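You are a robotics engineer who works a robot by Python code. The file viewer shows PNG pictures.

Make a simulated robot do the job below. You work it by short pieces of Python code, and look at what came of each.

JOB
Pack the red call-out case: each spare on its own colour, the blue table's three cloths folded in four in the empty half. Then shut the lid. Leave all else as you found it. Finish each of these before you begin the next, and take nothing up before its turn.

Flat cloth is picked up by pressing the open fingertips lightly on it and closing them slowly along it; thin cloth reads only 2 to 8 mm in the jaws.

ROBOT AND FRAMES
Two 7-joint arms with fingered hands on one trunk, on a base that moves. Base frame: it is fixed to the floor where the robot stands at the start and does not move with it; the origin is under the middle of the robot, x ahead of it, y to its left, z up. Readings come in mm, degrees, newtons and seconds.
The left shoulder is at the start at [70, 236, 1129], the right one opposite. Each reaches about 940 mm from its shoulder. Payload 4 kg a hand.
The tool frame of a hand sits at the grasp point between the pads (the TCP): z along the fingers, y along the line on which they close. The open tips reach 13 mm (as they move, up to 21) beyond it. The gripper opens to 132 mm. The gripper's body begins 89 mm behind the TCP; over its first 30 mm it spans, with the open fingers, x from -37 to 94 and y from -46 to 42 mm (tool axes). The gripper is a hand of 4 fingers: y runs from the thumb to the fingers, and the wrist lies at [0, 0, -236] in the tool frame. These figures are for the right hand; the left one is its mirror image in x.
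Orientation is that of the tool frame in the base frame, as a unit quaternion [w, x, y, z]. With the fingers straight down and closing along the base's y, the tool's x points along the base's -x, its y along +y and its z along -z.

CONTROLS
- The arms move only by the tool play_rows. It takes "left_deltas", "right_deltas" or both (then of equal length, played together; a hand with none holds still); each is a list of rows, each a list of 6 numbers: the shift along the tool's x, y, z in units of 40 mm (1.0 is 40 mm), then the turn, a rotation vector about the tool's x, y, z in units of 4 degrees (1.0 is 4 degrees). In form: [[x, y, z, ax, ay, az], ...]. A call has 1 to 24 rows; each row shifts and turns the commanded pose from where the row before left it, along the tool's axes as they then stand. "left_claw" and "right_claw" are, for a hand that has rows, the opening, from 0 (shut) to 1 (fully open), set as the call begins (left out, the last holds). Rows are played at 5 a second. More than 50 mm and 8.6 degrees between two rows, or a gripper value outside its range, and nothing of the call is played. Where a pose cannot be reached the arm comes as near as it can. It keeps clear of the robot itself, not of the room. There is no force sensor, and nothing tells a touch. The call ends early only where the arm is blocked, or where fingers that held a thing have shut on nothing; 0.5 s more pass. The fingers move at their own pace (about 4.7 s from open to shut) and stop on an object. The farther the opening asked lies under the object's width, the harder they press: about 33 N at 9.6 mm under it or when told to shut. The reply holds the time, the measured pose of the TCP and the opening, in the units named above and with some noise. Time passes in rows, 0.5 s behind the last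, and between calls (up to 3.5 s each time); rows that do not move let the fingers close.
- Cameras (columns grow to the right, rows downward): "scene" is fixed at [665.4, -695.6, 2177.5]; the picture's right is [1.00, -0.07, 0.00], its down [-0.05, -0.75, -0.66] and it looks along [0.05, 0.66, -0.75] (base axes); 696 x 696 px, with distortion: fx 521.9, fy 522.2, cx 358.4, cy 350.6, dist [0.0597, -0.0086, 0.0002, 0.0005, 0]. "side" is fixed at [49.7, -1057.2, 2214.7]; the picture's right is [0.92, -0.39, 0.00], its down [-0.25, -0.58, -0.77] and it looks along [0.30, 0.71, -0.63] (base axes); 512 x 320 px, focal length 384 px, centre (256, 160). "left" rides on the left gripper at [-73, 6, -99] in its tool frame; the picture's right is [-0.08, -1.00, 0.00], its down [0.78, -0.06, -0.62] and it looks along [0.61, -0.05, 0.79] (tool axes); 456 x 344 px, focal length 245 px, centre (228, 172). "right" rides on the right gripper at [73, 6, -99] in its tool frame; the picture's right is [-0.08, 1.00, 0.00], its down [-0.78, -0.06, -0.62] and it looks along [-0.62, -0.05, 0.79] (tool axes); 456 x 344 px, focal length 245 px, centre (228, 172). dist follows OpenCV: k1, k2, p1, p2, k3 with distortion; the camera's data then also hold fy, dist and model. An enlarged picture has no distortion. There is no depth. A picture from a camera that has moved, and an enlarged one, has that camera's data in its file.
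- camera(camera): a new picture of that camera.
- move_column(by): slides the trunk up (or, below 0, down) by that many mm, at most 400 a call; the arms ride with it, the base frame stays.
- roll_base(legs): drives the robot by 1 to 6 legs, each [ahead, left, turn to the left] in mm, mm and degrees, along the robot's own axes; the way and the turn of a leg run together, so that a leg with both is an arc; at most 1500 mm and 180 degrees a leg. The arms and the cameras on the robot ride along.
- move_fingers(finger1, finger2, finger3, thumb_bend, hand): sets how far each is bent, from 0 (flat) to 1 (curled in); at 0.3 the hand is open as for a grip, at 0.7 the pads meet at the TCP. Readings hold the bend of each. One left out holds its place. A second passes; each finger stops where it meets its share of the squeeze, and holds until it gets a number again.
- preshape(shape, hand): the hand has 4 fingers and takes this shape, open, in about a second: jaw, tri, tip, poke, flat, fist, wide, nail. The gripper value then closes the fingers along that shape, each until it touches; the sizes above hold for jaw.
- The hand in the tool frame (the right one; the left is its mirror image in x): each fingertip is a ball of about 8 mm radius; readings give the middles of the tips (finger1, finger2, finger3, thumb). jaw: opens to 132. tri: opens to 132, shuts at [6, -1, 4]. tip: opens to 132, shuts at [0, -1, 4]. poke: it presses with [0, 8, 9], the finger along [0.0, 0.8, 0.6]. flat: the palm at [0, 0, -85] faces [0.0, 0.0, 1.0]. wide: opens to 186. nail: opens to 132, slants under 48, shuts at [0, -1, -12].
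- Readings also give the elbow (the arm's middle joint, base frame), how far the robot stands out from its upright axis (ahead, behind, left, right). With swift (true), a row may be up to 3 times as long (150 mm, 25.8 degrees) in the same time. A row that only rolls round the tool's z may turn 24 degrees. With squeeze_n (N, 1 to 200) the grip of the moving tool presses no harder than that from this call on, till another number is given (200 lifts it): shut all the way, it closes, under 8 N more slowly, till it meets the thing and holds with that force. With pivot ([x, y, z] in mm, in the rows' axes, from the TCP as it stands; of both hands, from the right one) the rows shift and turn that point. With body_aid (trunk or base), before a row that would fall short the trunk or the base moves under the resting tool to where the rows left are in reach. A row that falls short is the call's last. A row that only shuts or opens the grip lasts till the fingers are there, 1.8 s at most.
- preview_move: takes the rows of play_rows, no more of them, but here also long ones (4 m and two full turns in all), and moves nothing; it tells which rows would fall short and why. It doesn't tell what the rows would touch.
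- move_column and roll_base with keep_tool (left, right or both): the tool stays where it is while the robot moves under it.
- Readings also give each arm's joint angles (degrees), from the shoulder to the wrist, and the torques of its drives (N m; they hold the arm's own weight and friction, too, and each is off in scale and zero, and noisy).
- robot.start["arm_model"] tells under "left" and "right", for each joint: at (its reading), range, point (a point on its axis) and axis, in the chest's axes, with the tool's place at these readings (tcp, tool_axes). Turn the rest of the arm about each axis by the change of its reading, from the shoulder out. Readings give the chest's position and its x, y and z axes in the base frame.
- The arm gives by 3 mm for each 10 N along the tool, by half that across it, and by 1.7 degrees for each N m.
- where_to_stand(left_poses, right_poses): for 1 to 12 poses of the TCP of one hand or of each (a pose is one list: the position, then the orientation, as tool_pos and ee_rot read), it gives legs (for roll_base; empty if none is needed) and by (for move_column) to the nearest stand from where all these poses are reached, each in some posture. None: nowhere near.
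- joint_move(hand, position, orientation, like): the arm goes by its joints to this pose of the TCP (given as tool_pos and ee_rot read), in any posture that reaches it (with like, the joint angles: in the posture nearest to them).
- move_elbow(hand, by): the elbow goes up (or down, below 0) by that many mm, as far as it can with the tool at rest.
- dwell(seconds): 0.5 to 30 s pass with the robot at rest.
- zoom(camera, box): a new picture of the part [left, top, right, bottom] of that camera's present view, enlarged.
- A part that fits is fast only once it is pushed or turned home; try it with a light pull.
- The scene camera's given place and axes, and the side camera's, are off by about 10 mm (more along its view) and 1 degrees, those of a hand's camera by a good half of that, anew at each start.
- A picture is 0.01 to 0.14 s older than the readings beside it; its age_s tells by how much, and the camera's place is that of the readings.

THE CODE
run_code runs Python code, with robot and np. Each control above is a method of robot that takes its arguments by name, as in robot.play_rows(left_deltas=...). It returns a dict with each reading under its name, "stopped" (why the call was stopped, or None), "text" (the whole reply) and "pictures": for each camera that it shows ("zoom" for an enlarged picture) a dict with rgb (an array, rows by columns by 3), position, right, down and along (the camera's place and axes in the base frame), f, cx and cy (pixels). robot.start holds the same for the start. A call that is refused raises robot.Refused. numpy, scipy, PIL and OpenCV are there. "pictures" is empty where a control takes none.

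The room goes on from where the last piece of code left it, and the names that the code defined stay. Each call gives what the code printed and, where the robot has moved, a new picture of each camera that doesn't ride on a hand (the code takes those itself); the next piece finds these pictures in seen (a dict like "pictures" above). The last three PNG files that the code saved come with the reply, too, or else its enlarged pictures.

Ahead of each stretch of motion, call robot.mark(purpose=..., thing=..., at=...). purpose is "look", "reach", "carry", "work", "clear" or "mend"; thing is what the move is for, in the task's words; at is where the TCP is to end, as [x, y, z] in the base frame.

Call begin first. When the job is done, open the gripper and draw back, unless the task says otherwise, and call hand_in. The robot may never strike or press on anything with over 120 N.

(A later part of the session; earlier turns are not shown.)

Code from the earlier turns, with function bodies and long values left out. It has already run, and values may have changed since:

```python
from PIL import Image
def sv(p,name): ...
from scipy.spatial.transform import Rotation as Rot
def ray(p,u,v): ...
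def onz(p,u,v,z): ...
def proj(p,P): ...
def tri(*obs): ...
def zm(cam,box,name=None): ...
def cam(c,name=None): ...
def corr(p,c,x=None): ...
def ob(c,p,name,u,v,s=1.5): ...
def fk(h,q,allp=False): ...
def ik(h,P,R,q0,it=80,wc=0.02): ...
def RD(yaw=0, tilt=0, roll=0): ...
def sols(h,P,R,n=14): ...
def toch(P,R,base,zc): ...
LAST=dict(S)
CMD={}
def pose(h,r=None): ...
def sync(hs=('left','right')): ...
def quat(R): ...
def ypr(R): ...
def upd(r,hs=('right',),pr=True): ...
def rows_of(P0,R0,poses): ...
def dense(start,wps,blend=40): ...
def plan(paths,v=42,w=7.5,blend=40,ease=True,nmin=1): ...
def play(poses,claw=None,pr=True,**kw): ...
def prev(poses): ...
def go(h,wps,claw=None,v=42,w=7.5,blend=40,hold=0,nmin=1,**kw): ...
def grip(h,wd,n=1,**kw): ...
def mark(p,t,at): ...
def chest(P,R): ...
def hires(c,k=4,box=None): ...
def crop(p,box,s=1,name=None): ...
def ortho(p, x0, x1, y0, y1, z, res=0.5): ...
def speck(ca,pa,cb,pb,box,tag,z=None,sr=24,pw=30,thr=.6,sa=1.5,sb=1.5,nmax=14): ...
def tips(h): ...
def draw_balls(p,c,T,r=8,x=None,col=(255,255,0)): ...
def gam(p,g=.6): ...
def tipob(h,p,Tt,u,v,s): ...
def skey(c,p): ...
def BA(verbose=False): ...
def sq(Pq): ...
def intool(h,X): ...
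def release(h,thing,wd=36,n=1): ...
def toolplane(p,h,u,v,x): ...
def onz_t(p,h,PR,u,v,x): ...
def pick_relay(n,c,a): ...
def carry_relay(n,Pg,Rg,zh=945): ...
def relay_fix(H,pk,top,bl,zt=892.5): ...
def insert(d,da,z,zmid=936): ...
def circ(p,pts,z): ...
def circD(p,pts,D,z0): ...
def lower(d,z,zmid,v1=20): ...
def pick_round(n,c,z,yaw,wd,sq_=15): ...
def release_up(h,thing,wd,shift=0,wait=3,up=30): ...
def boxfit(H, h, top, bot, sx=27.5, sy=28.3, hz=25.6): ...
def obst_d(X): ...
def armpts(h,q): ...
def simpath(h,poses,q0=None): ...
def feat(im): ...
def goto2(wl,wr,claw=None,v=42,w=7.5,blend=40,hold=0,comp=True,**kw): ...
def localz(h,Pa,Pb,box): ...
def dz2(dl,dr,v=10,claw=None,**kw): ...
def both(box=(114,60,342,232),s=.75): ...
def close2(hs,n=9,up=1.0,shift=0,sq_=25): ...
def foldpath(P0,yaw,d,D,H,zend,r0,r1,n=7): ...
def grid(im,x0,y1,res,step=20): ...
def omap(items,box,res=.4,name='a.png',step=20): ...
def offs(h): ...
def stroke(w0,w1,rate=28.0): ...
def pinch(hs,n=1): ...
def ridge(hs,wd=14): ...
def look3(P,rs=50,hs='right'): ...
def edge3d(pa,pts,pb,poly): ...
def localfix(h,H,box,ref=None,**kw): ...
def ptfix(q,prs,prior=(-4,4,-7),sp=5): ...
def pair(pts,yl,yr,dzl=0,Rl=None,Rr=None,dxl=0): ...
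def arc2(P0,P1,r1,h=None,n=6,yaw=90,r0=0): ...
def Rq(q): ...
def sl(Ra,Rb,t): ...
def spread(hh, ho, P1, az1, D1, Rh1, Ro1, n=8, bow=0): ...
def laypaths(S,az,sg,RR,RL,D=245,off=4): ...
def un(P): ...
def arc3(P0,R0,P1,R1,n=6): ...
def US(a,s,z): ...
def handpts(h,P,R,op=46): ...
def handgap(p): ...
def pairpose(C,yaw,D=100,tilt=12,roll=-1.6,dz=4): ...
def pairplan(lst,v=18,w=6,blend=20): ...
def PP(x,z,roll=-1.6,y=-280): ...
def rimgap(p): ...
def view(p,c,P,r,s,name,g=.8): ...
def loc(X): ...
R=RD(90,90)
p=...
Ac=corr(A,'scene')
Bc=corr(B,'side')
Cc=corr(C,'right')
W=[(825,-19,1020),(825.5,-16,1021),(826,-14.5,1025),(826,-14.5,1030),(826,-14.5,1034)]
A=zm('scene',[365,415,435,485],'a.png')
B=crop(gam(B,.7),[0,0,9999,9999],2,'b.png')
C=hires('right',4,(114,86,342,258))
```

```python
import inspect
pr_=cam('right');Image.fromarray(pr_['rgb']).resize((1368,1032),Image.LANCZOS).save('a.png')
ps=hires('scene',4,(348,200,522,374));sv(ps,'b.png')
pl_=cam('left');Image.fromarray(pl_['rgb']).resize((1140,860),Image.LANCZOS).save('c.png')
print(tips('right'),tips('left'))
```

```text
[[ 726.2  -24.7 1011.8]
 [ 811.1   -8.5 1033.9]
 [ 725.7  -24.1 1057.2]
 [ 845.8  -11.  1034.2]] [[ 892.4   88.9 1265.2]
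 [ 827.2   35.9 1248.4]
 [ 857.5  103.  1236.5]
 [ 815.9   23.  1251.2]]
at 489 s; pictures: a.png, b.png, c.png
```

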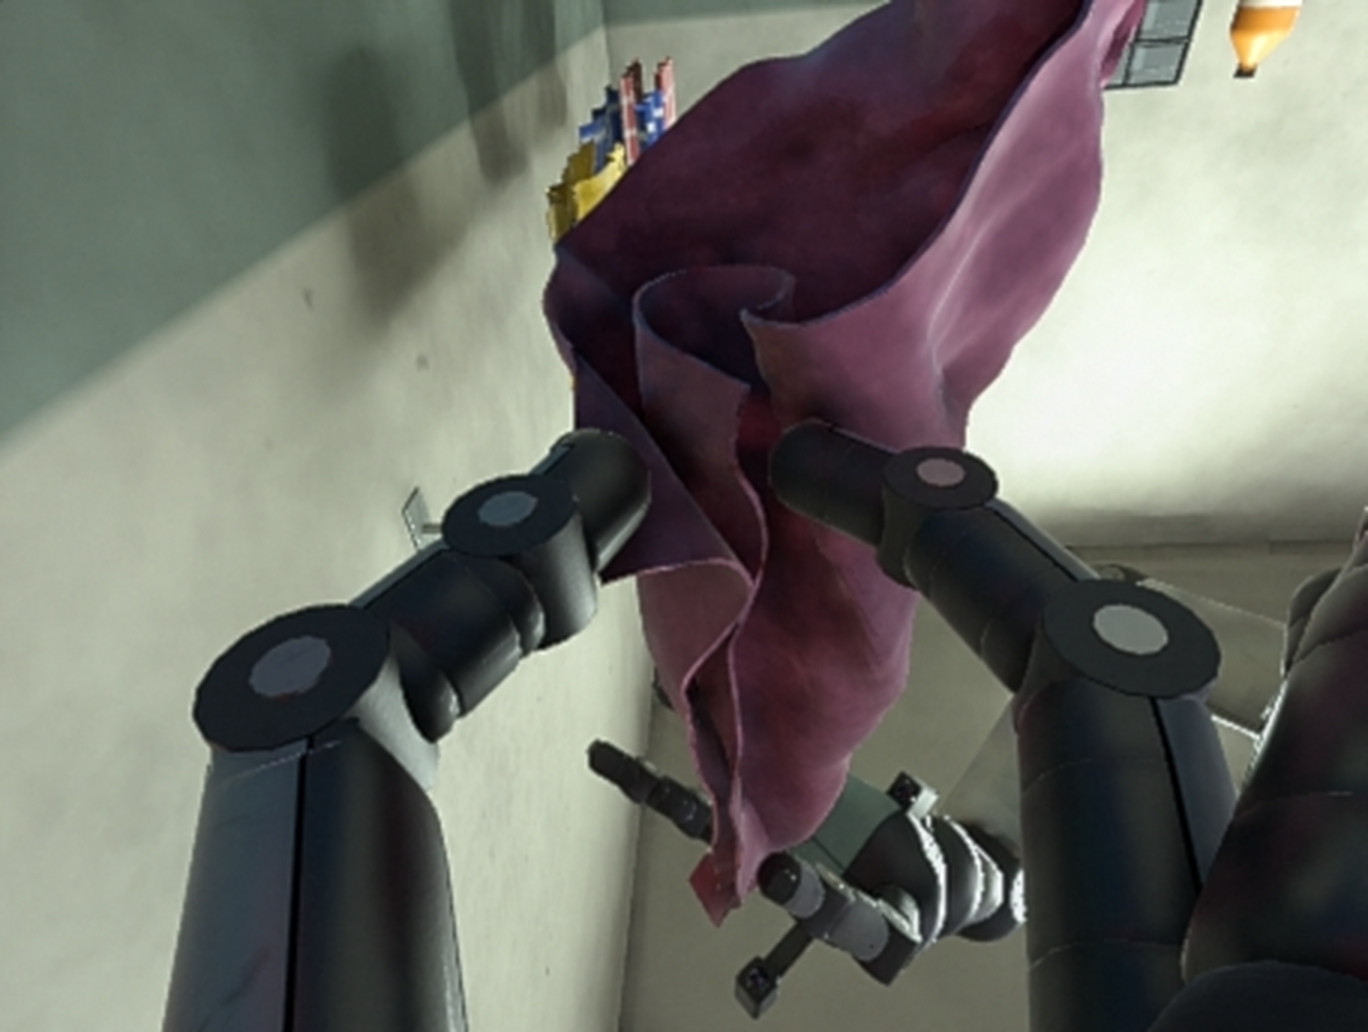

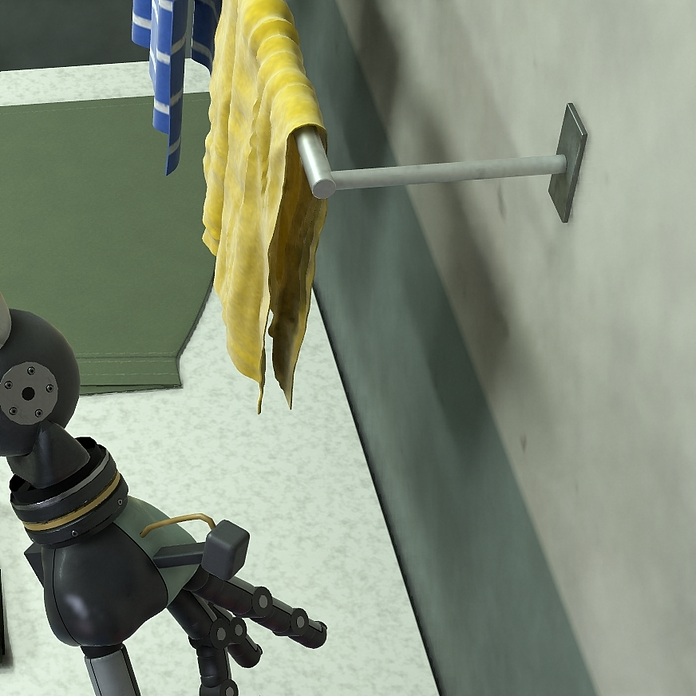

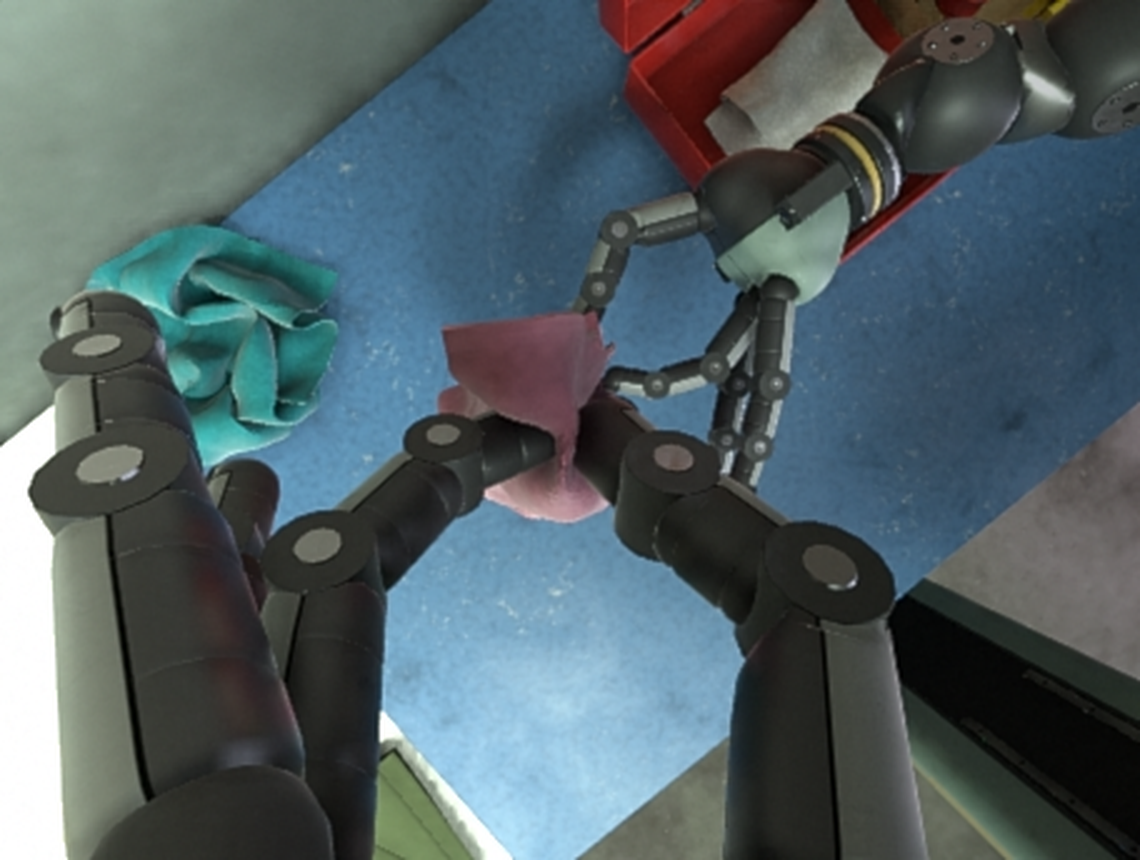

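```python
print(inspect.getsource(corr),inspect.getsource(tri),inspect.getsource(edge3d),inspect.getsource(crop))
P=np.array([825,-5,1040.])
for c,nm in (('scene','a.png'),('side','b.png')):
    q=corr(cam(c),c);uu,vv=proj(q,P);r=35 if c=='scene' else 25
    p=zm(c,[uu-r,vv-r,uu+r,vv+r]);sv(gam(p,.8),nm)
p=zm('right',[170,80,310,220]);sv(gam(p,.7),'c.png')
```

```text
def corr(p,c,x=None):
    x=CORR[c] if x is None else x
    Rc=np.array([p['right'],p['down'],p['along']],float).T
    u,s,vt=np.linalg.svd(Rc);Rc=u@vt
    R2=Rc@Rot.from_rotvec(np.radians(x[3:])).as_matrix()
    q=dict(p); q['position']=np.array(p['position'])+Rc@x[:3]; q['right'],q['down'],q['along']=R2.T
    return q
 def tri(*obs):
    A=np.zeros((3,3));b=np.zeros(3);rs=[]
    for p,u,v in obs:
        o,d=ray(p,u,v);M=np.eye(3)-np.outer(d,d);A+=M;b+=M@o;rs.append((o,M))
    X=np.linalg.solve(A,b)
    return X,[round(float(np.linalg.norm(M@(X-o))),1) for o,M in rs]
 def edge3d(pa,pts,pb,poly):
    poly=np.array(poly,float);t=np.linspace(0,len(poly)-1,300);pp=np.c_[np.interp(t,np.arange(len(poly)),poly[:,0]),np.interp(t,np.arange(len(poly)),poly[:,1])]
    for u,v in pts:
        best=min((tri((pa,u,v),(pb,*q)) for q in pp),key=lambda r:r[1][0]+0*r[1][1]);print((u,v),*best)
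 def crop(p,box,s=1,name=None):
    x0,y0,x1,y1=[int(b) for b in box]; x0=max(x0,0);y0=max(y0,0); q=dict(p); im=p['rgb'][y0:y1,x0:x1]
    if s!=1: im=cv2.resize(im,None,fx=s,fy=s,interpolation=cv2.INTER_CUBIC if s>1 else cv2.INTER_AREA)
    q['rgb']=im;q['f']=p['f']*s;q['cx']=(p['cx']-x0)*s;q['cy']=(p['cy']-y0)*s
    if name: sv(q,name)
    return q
at 489 s; pictures: a.png, b.png, c.png
```

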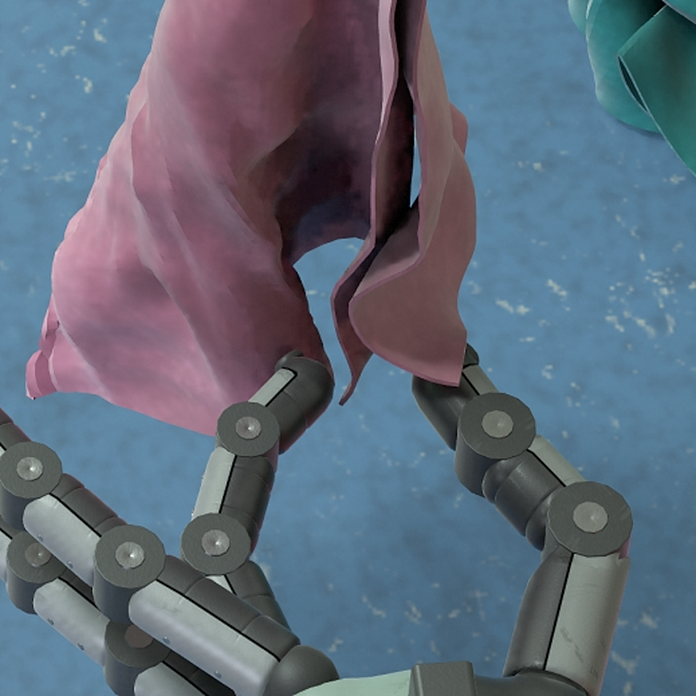

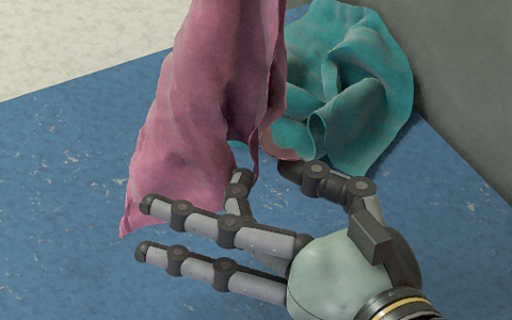

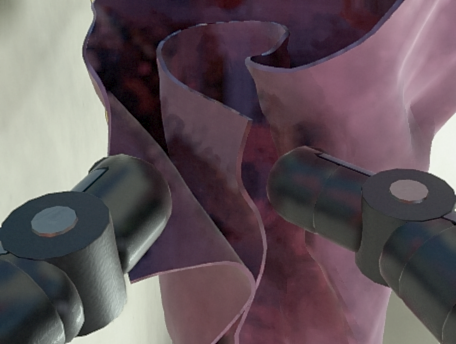

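```python
mark('reach','pink cloth corner',[826,-8,1034]) if True else None
go('right',[(np.array([826.5,-8,1034.]),RD(90,90))],v=6)
r=grip('right',0,2,squeeze_n=12)
P=np.array([825,-5,1040.])
q=corr(cam('scene'),'scene');uu,vv=proj(q,P);sv(gam(zm('scene',[uu-35,vv-35,uu+35,vv+35]),.8),'a.png')
p=zm('right',[170,80,310,220]);sv(gam(p,.7),'b.png');print(tips('right'))
```

```text
right [ 826.8   -7.8 1033.6] ypr [ 45.1  89.8 -45.1] w 17.8 q [56, 24, -90, 80, 0, 34, -34] t 489.9
right [ 826.7   -8.2 1033.7] ypr [ 18.5  89.8 -71.7] w 0.0 q [56, 24, -90, 80, 0, 34, -34] t 492.1
[[ 739.4   -9.7 1010.6]
 [ 822.    -0.9 1033.4]
 [ 738.9   -9.8 1057. ]
 [ 832.8   -3.8 1033.4]]
at 493 s; pictures: scene, side, a.png, b.png
```

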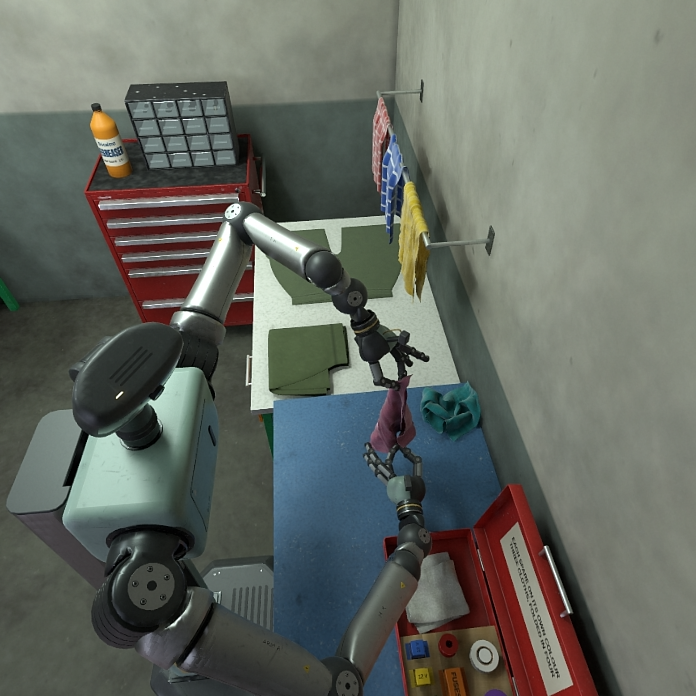

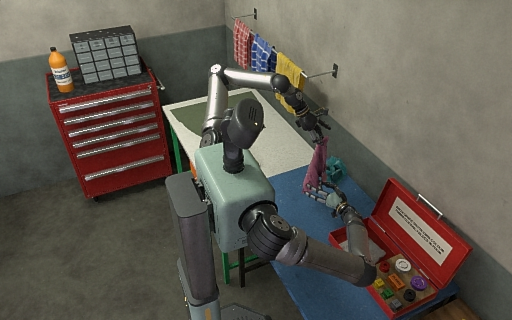

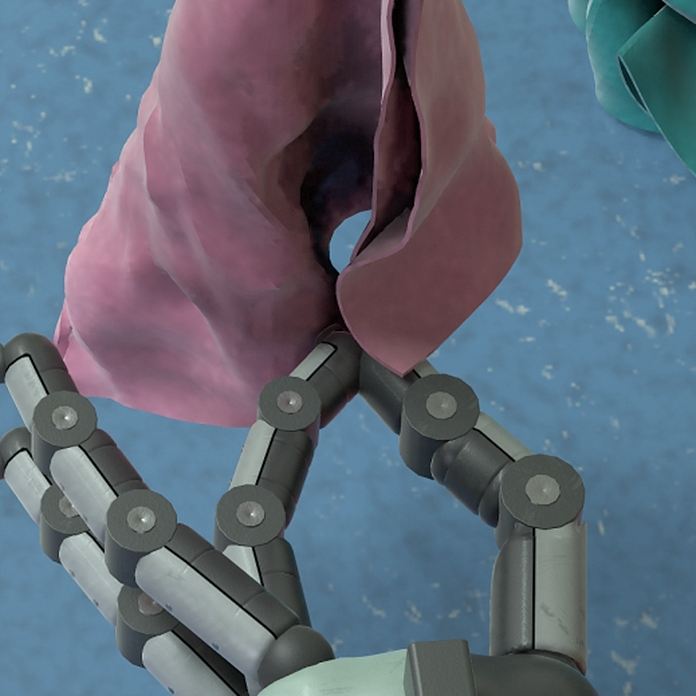

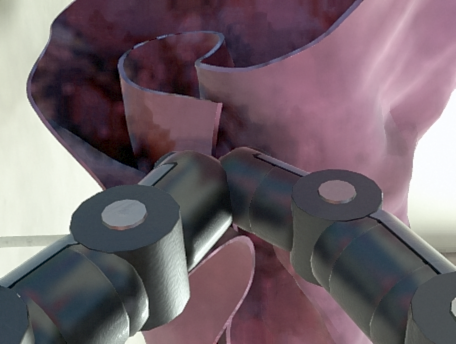

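```python
mark('work','pink cloth',[826,-30,1040])
go('right',[(np.array([826.5,-30,1038.]),RD(90,90))],v=10,hold=3)
P=np.array([825,-15,1040.])
q=corr(cam('scene'),'scene');uu,vv=proj(q,P);sv(gam(zm('scene',[uu-35,vv-35,uu+35,vv+35]),.8),'a.png')
p=zm('right',[170,80,310,220]);sv(gam(p,.7),'b.png');print(tips('right'))
```

```text
right [ 826.9  -30.3 1038.2] ypr [ 45.1  89.8 -45.1] w 0.0 q [57, 27, -90, 82, 0, 35, -33] t 494.2
[[ 748.3  -27.8 1015.9]
 [ 822.2  -23.  1037.9]
 [ 748.3  -28.  1060.8]
 [ 833.   -25.9 1037.9]]
at 495 s; pictures: scene, side, a.png, b.png
```

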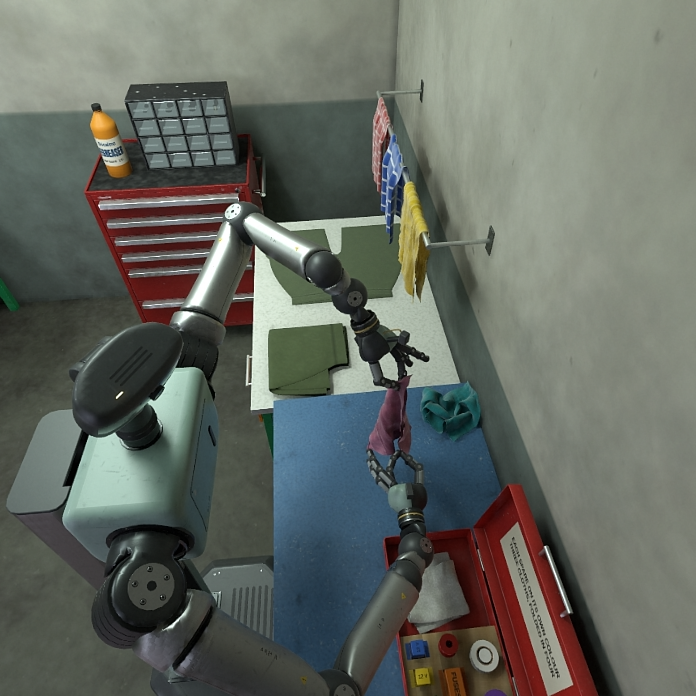

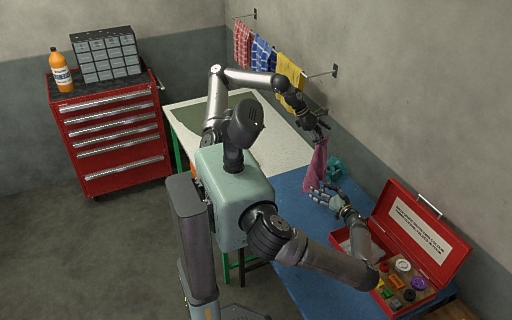

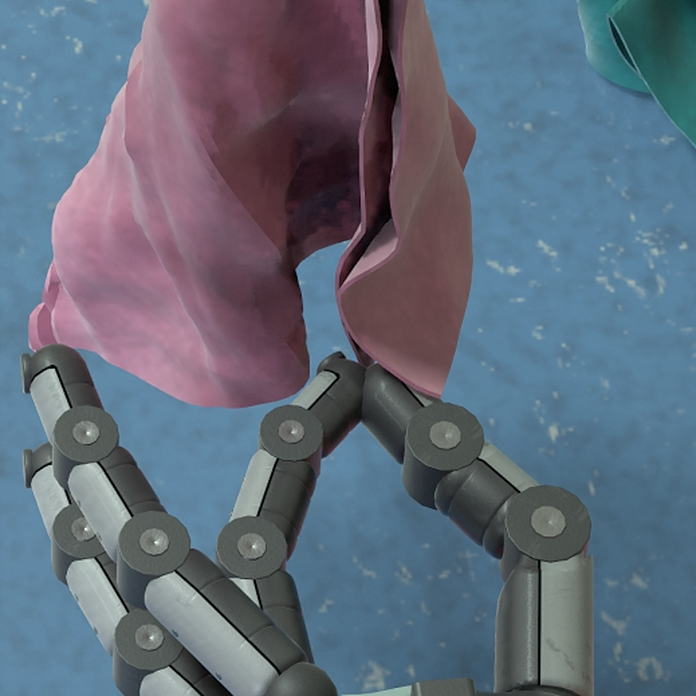

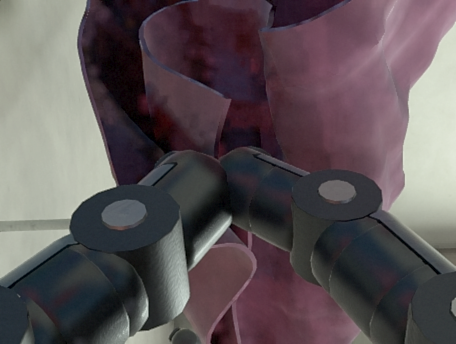

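```python
go('right',[(np.array([826.5,-70,1065.]),RD(90,90))],v=14,hold=3)
P=np.array([825,-45,1065.])
q=corr(cam('scene'),'scene');uu,vv=proj(q,P);sv(gam(zm('scene',[uu-45,vv-45,uu+45,vv+45]),.8),'a.png')
p=cam('right');crop(gam(p,.7),[0,0,456,344],2,'b.png');print(tips('right'))
```

```text
right [ 826.9  -70.5 1064.4] ypr [ 26.6  89.7 -63.5] w 0.0 q [58, 34, -89, 88, -2, 35, -32] t 496.6
[[ 730.3  -77.9 1041.6]
 [ 820.   -64.2 1064.3]
 [ 731.5  -76.5 1087.8]
 [ 834.   -67.5 1064.2]]
at 497 s; pictures: scene, side, a.png, b.png
```

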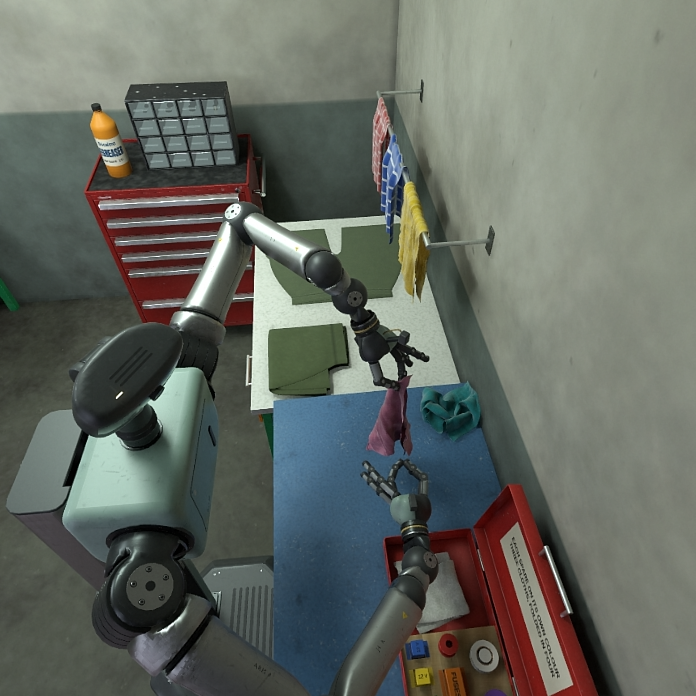

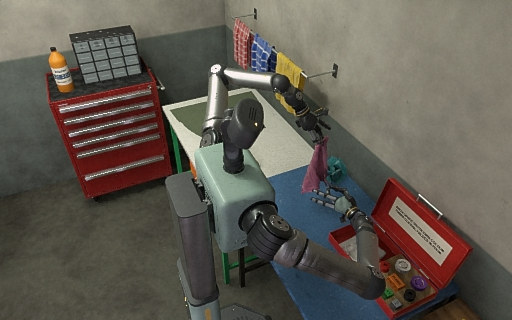

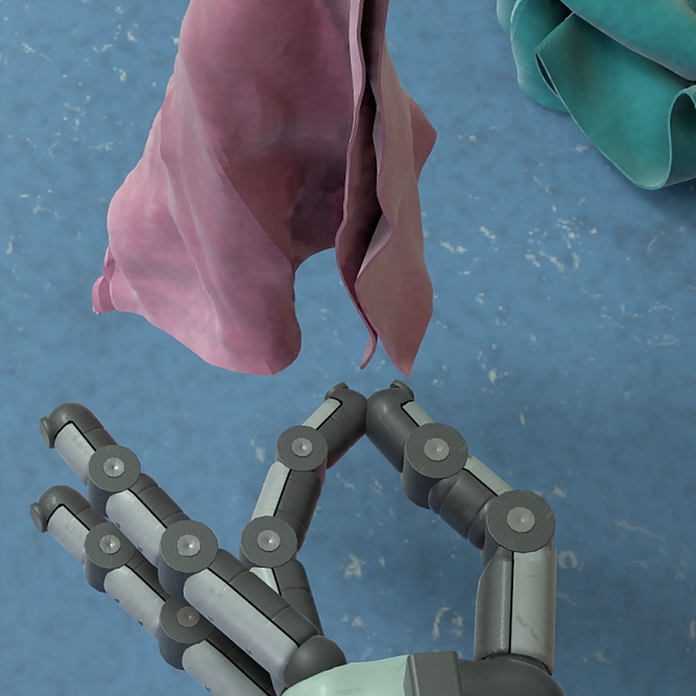

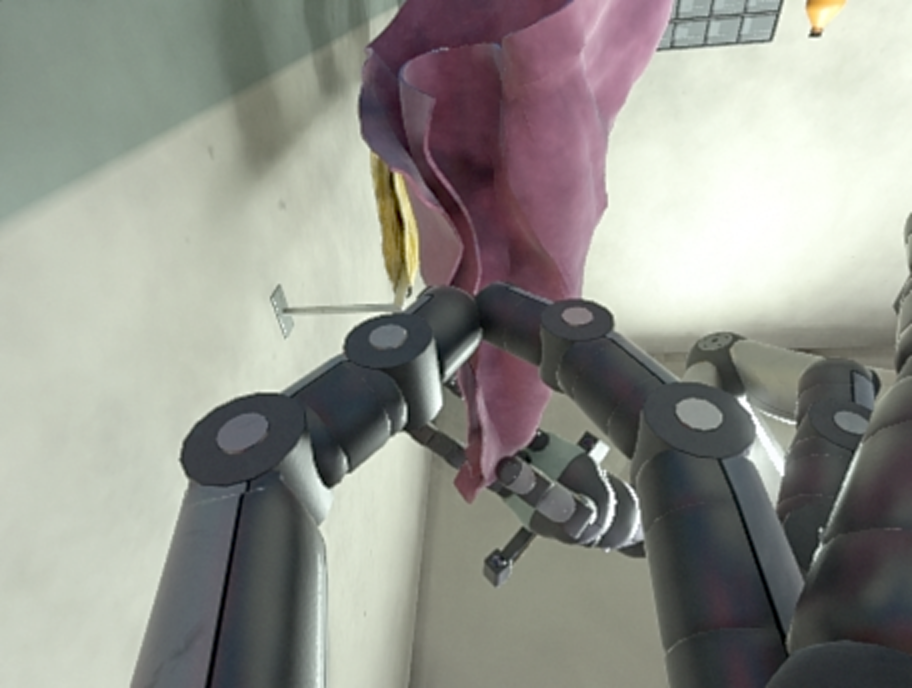

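```python
P=np.array([835,-10,1045.])
q=corr(cam('scene'),'scene');uu,vv=proj(q,P);pS=corr(zm('scene',[uu-30,vv-30,uu+30,vv+30]),'scene');sv(gam(pS,.8),'a.png')
pR=corr(zm('right',[150,20,330,156]),'right');pR2=crop(gam(pR,.7),[0,0,456,344],2,'b.png')
q=corr(cam('side'),'side');uu,vv=proj(q,P);pD=corr(zm('side',[uu-32,vv-20,uu+32,vv+20]),'side');pD2=crop(gam(pD,.7),[0,0,512,320],2,'c.png')
```

```text
at 499 s; pictures: a.png, b.png, c.png
```

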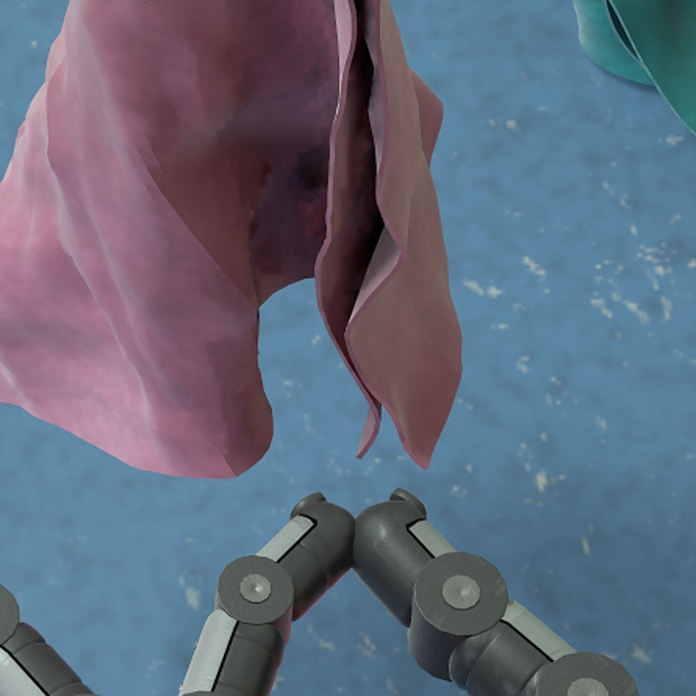

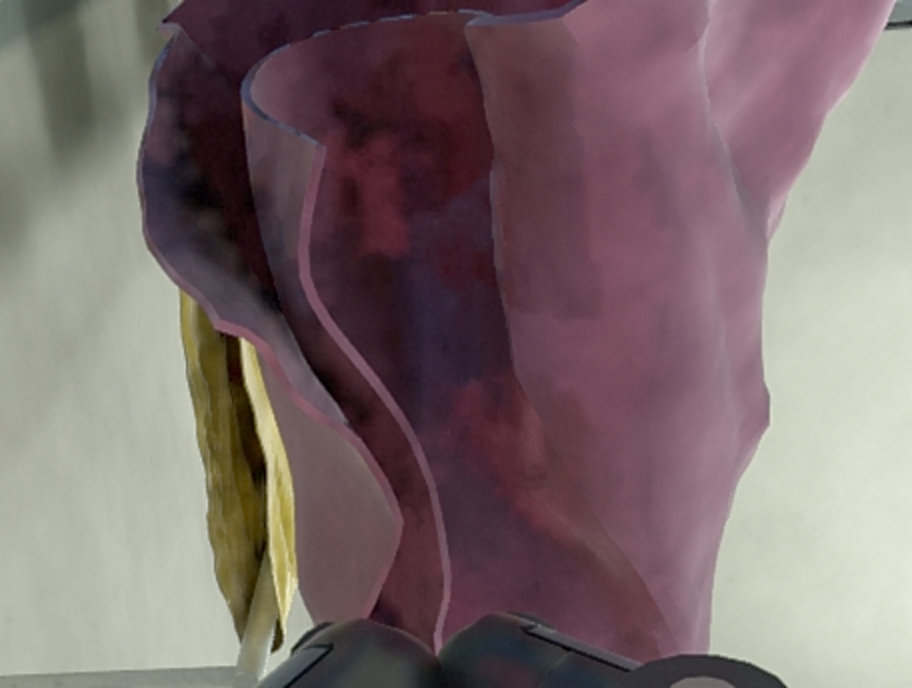

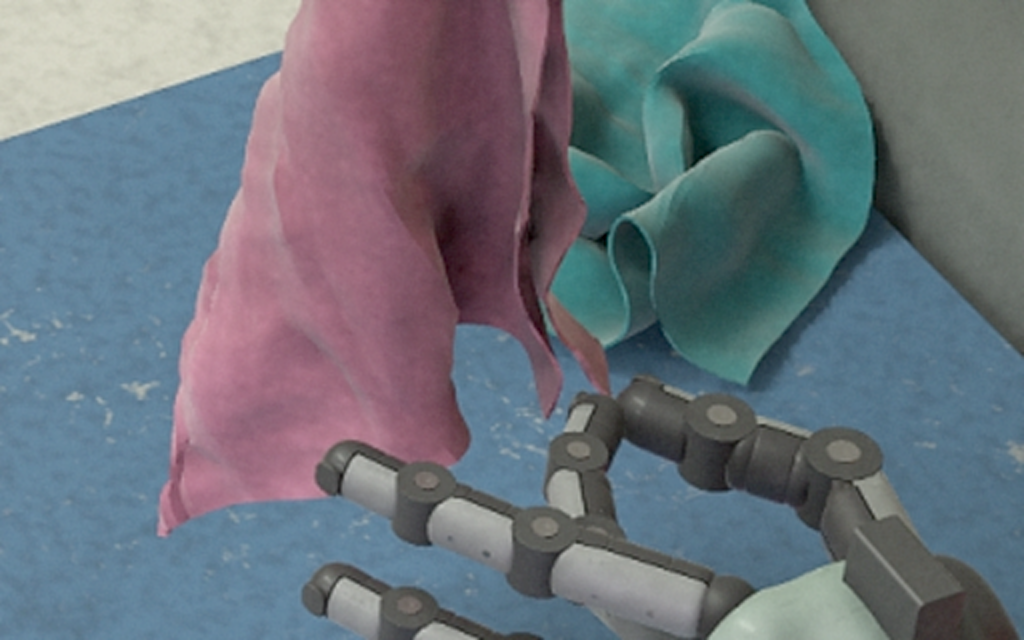

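```python
print('B',tri((pS,360,458),(pR2,322,145),(pD2,547,416)))
print('D',tri((pS,427,468),(pR2,218,328),(pD2,608,395)),tri((pS,427,468),(pR2,218,328)))
print('D upper edge')
edge3d(pS,[(400,432),(375,392),(348,345),(365,305),(400,250)],pR2,[(218,328),(255,340),(300,395),(350,430),(400,520),(375,612)])
print('D lower edge')
edge3d(pS,[(445,420),(462,365),(458,320)],pR2,[(218,328),(185,290),(148,245),(140,180),(155,75),(175,30)])
print('B upper')
edge3d(pS,[(378,415),(360,380),(335,335),(318,275)],pR2,[(322,145),(305,250),(315,305),(370,375),(420,450),(445,560),(438,650)])
print('C',tri((pD2,162,535),(corr(cam('scene'),'scene'),368,447)))
```

```text
B (array([ 836. ,  -23.2, 1023.1]), [0.8, 1.2, 1.2])
D (array([ 847.8,  -34.9, 1037.3]), [1.0, 0.5, 0.8]) (array([ 847.7,  -35.6, 1036.9]), [0.5, 0.5])
D upper edge
(400, 432) [ 842.9  -29.8 1042.5] [0.0, 0.0]
(375, 392) [ 837.7  -25.1 1051.6] [0.0, 0.0]
(348, 345) [ 831.6  -21.4 1065. ] [0.0, 0.0]
(365, 305) [ 837.2   -8.8 1060.1] [0.0, 0.0]
(400, 250) [ 847.1    6.3 1056.8] [0.0, 0.0]
D lower edge
(445, 420) [ 854.3  -22.5 1033.8] [0.0, 0.0]
(462, 365) [ 859.1   -9.7 1034.9] [0.6, 0.6]
(458, 320) [ 860.    -0.6 1038.1] [0.0, 0.0]
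B upper
(378, 415) [ 839.3  -20.1 1034. ] [0.8, 0.8]
(360, 380) [ 837.8   -9.6 1031.1] [0.0, 0.0]
(335, 335) [ 830.4  -13.3 1056.1] [0.0, 0.0]
(318, 275) [ 827.3   -4.6 1066.4] [0.0, 0.0]
C (array([755.2,  48.1, 949.3]), [4.4, 4.4])
at 499 s; pictures: none, as the robot has not moved
```

```python
P=np.array([765,40,965.])
q=corr(cam('scene'),'scene');uu,vv=proj(q,P);pS=corr(zm('scene',[uu-20,vv-20,uu+20,vv+20]),'scene');sv(gam(pS,.8),'a.png')
q=corr(cam('side'),'side');uu,vv=proj(q,P);pD=corr(zm('side',[uu-24,vv-15,uu+24,vv+15]),'side');pD2=crop(gam(pD,.7),[0,0,512,320],2,'b.png')
q=corr(cam('right'),'right');print(proj(q,P));q=corr(cam('left'),'left');print(proj(q,P))
print(LAST['left_joint angles'],LAST['right_joint angles'])
```

```text
[326.8 -94.8]
[237.5 193.2]
[142.0, 63.8, -119.6, 124.9, -58.3, 14.8, -152.3] [58.3, 33.7, -88.7, 88.5, -1.6, 35.3, -31.9]
at 499 s; pictures: a.png, b.png
```

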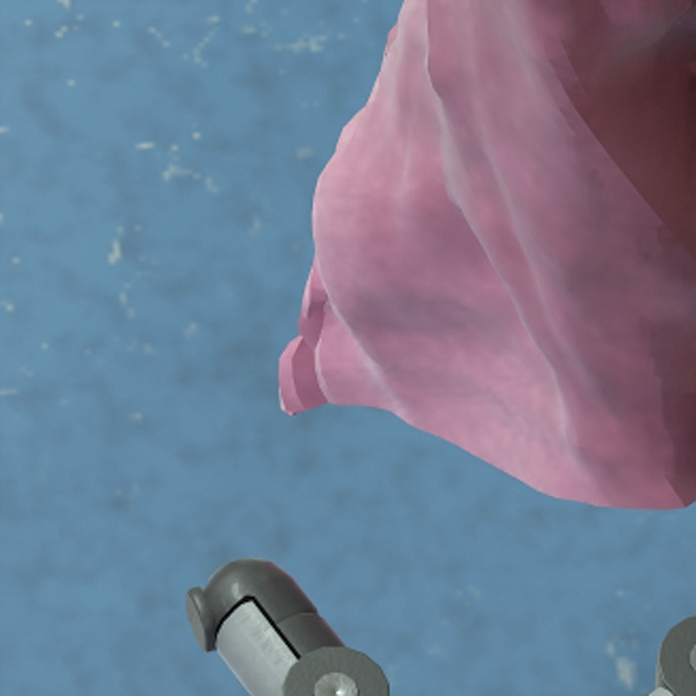

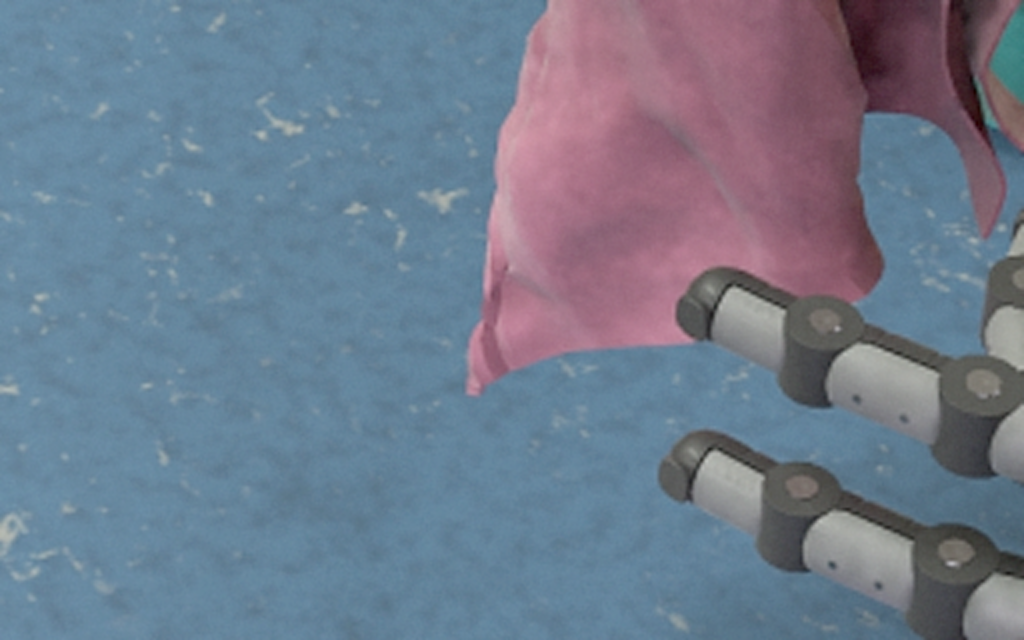

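```python
def RZ(R,a): return R@Rot.from_euler('z',a,degrees=True).as_matrix()
for a in (85,-85): print(a,RZ(RD(90,90),a).round(2).T)
Rv=[RZ(RD(90,90),a) for a in (85,-85)];Rv=[R for R in Rv if R[2,1]<0][0]
p=plan({'right':[(np.array([846,-66,1048.]),sl(CMD['right'][1],Rv,.85)),(np.array([851,-45,1043.]),Rv)]},v=20,w=8,blend=10)
print(prev(p)[:200]);print(simpath('right',p['right'])[-1])
```

```text
85 [[-1.   0.  -0.1]
 [-0.1  0.   1. ]
 [ 0.   1.  -0. ]]
-85 [[ 1.  -0.  -0.1]
 [-0.1 -0.  -1. ]
 [ 0.   1.  -0. ]]
every row is in reach
right fingertips at the last pose, as now bent (base frame): [[866.0, -48.0, 950.0], [850.0, -39.0, 1037.0], [820.0, -49.0, 953.0], [852.0, -42.0, 1051.0]]
(array([  62. ,   26.4,  -97.4,   77.9,    8.6,   38.5, -111. ]), np.float64(1.4261754294552926e-13), np.float64(49.425201976456435))
at 499 s; pictures: scene, side
```

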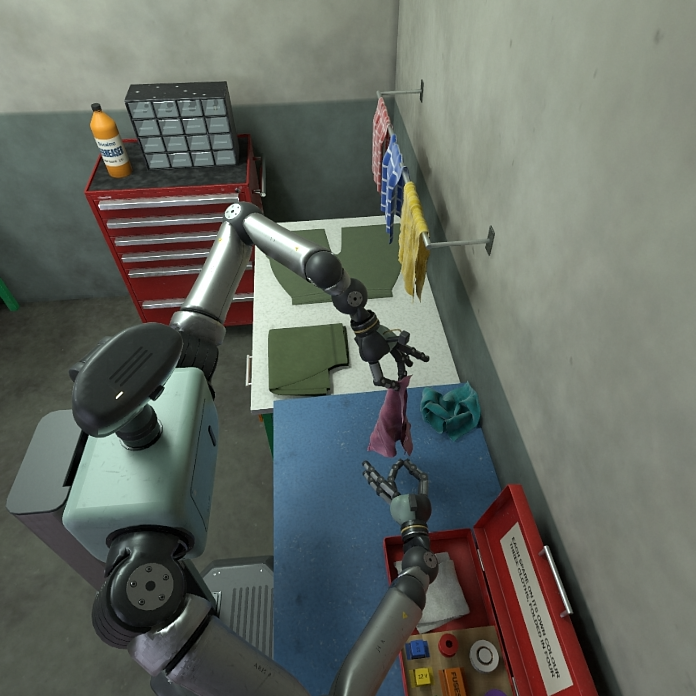

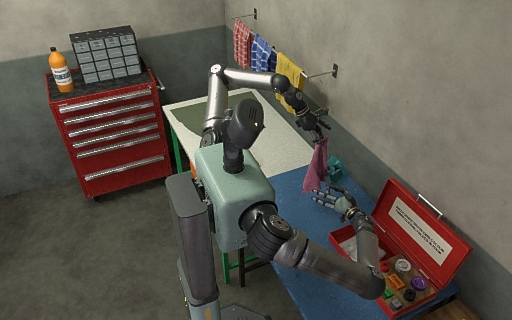

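```python
mark('mend','pink cloth corner',[851,-25,1043])
p=plan({'right':[(np.array([846,-66,1048.]),sl(CMD['right'][1],Rv,.85)),(np.array([851,-46,1043.]),Rv)]},v=20,w=8,blend=10)
play(p,{'right':34});print(tips('right'))
def look(P,h='right',rs=30,box=(140,70,340,220)):
    global pS,pH,pD
    q=corr(cam('scene'),'scene');uu,vv=proj(q,P);pS=corr(zm('scene',[uu-rs,vv-rs,uu+rs,vv+rs]),'scene');sv(gam(pS,.8),'a.png')
    pH=crop(gam(corr(zm(h,box),h),.7),[0,0,456,344],2,'b.png')
    q=corr(cam('side'),'side');uu,vv=proj(q,P);pD=crop(gam(corr(zm('side',[uu-32,vv-20,uu+32,vv+20]),'side'),.7),[0,0,512,320],2,'c.png')
look([845,-25,1043])
```

```text
right [ 850.9  -45.6 1042.4] ypr [-179.7    4.7   89.9] w 35.0 q [67, 25, -108, 78, 20, 37, -104] t 501.6
[[ 866.   -57.5  939. ]
 [ 848.8  -41.4 1016.8]
 [ 819.3  -56.6  941.6]
 [ 852.7  -42.  1068.9]]
at 502 s; pictures: scene, side, a.png, b.png, c.png
```

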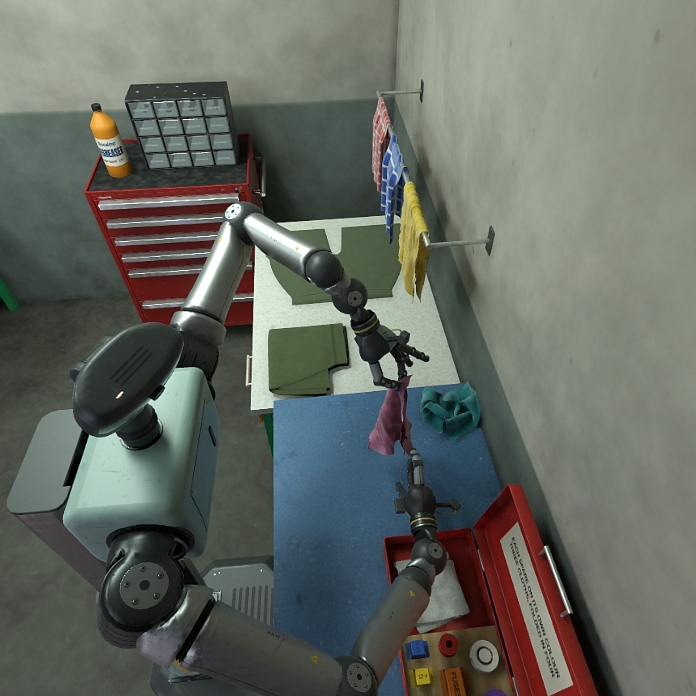

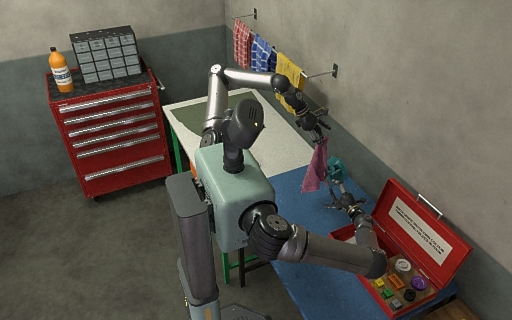

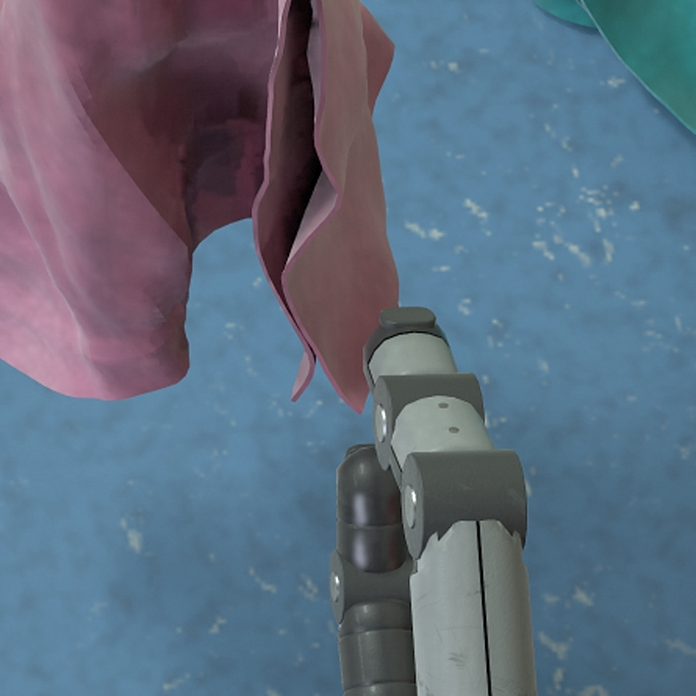

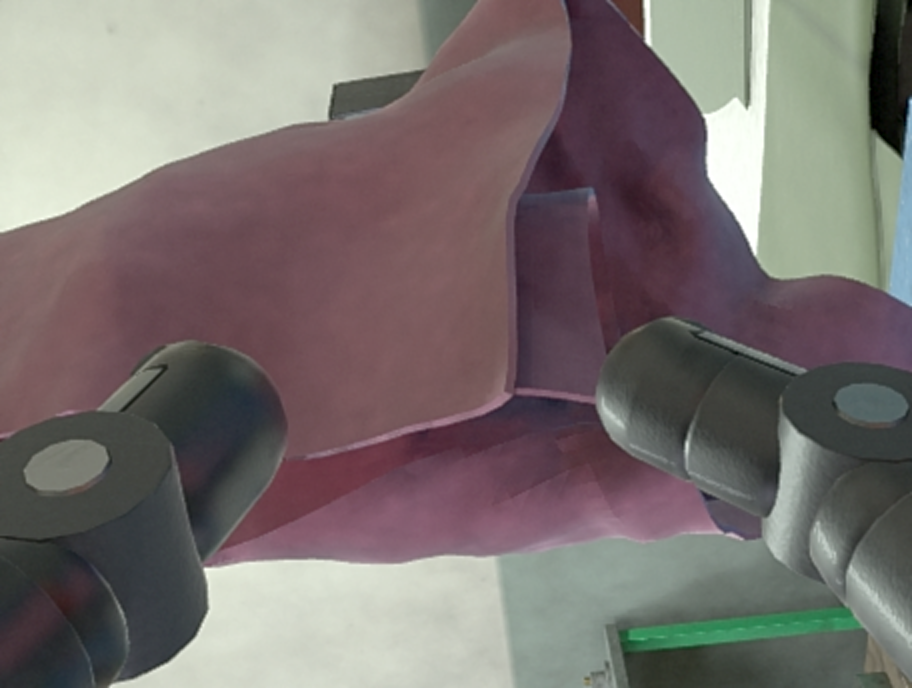

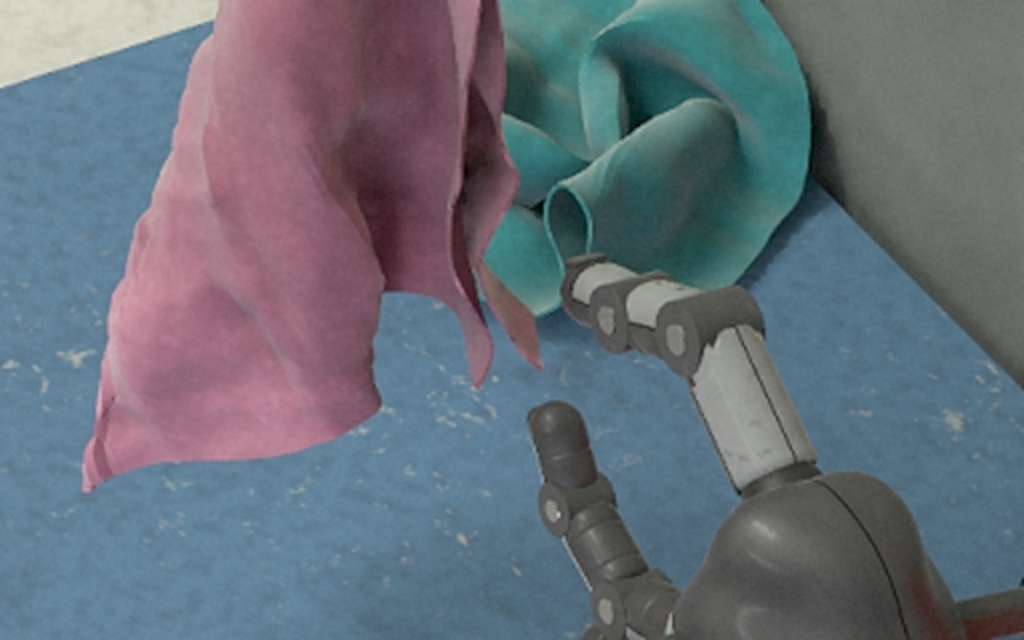

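```python
print('D',tri((pS,363,412),(pH,510,398),(pD,541,368)))
print('B',tri((pS,295,400),(pD,478,387)))
print('f2',tri((pS,370,478),(pH,660,390),(pD,556,427)), 'thumb',tri((pS,407,358),(pH,205,425),(pD,591,290)))
for t in tips('right')[[1,3]]: print(proj(pS,t),proj(pH,t),proj(pD,t))
edge3d(pS,[(385,360),(398,305)],pH,[(510,398),(516,300),(512,210),(560,110),(568,20)])
edge3d(pS,[(335,370),(305,325),(283,275)],pH,[(510,398),(430,425),(290,458),(100,412)])
```

```text
D (array([ 846.2,  -35.6, 1036.2]), [0.8, 1.6, 1.0])
B (array([ 834.5,  -24.1, 1024.4]), [0.3, 0.3])
f2 (array([ 848.7,  -42.4, 1019.4]), [0.6, 0.8, 0.5]) thumb (array([ 852.4,  -43. , 1069.9]), [0.3, 1.1, 0.9])
[369.  483.2] [677.4 376.4] [551.7 432.6]
[405.4 355.7] [207.2 410.1] [588.3 293.2]
(385, 360) [ 854.   -21.2 1032.8] [0.0, 0.0]
(398, 305) [ 859.5   -5.4 1028.8] [0.0, 0.0]
(335, 370) [ 840.1  -34.  1051.8] [0.0, 0.0]
(305, 325) [ 834.2  -27.2 1059.3] [0.0, 0.0]
(283, 275) [ 829.8  -20.9 1069.5] [0.0, 0.0]
at 502 s; pictures: none, as the robot has not moved
```

```python
go('right',[(np.array([850,-24,1041.]),Rv)],v=10)
r=grip('right',0,2,squeeze_n=12);print(tips('right'))
look([845,-20,1043])
```

```text
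right [ 850.2  -24.4 1040.3] ypr [-179.8    4.9   89.9] w 35.0 q [66, 22, -107, 76, 19, 36, -104] t 502.8
right [ 850.3  -24.7 1040.4] ypr [-179.8    4.9   89.9] w 0.0 q [66, 23, -107, 76, 19, 36, -104] t 505.7
[[ 866.2  -24.9  950.8]
 [ 850.   -17.7 1034.3]
 [ 819.5  -26.4  953.7]
 [ 851.2  -19.9 1050.8]]
at 506 s; pictures: scene, side, a.png, b.png, c.png
```

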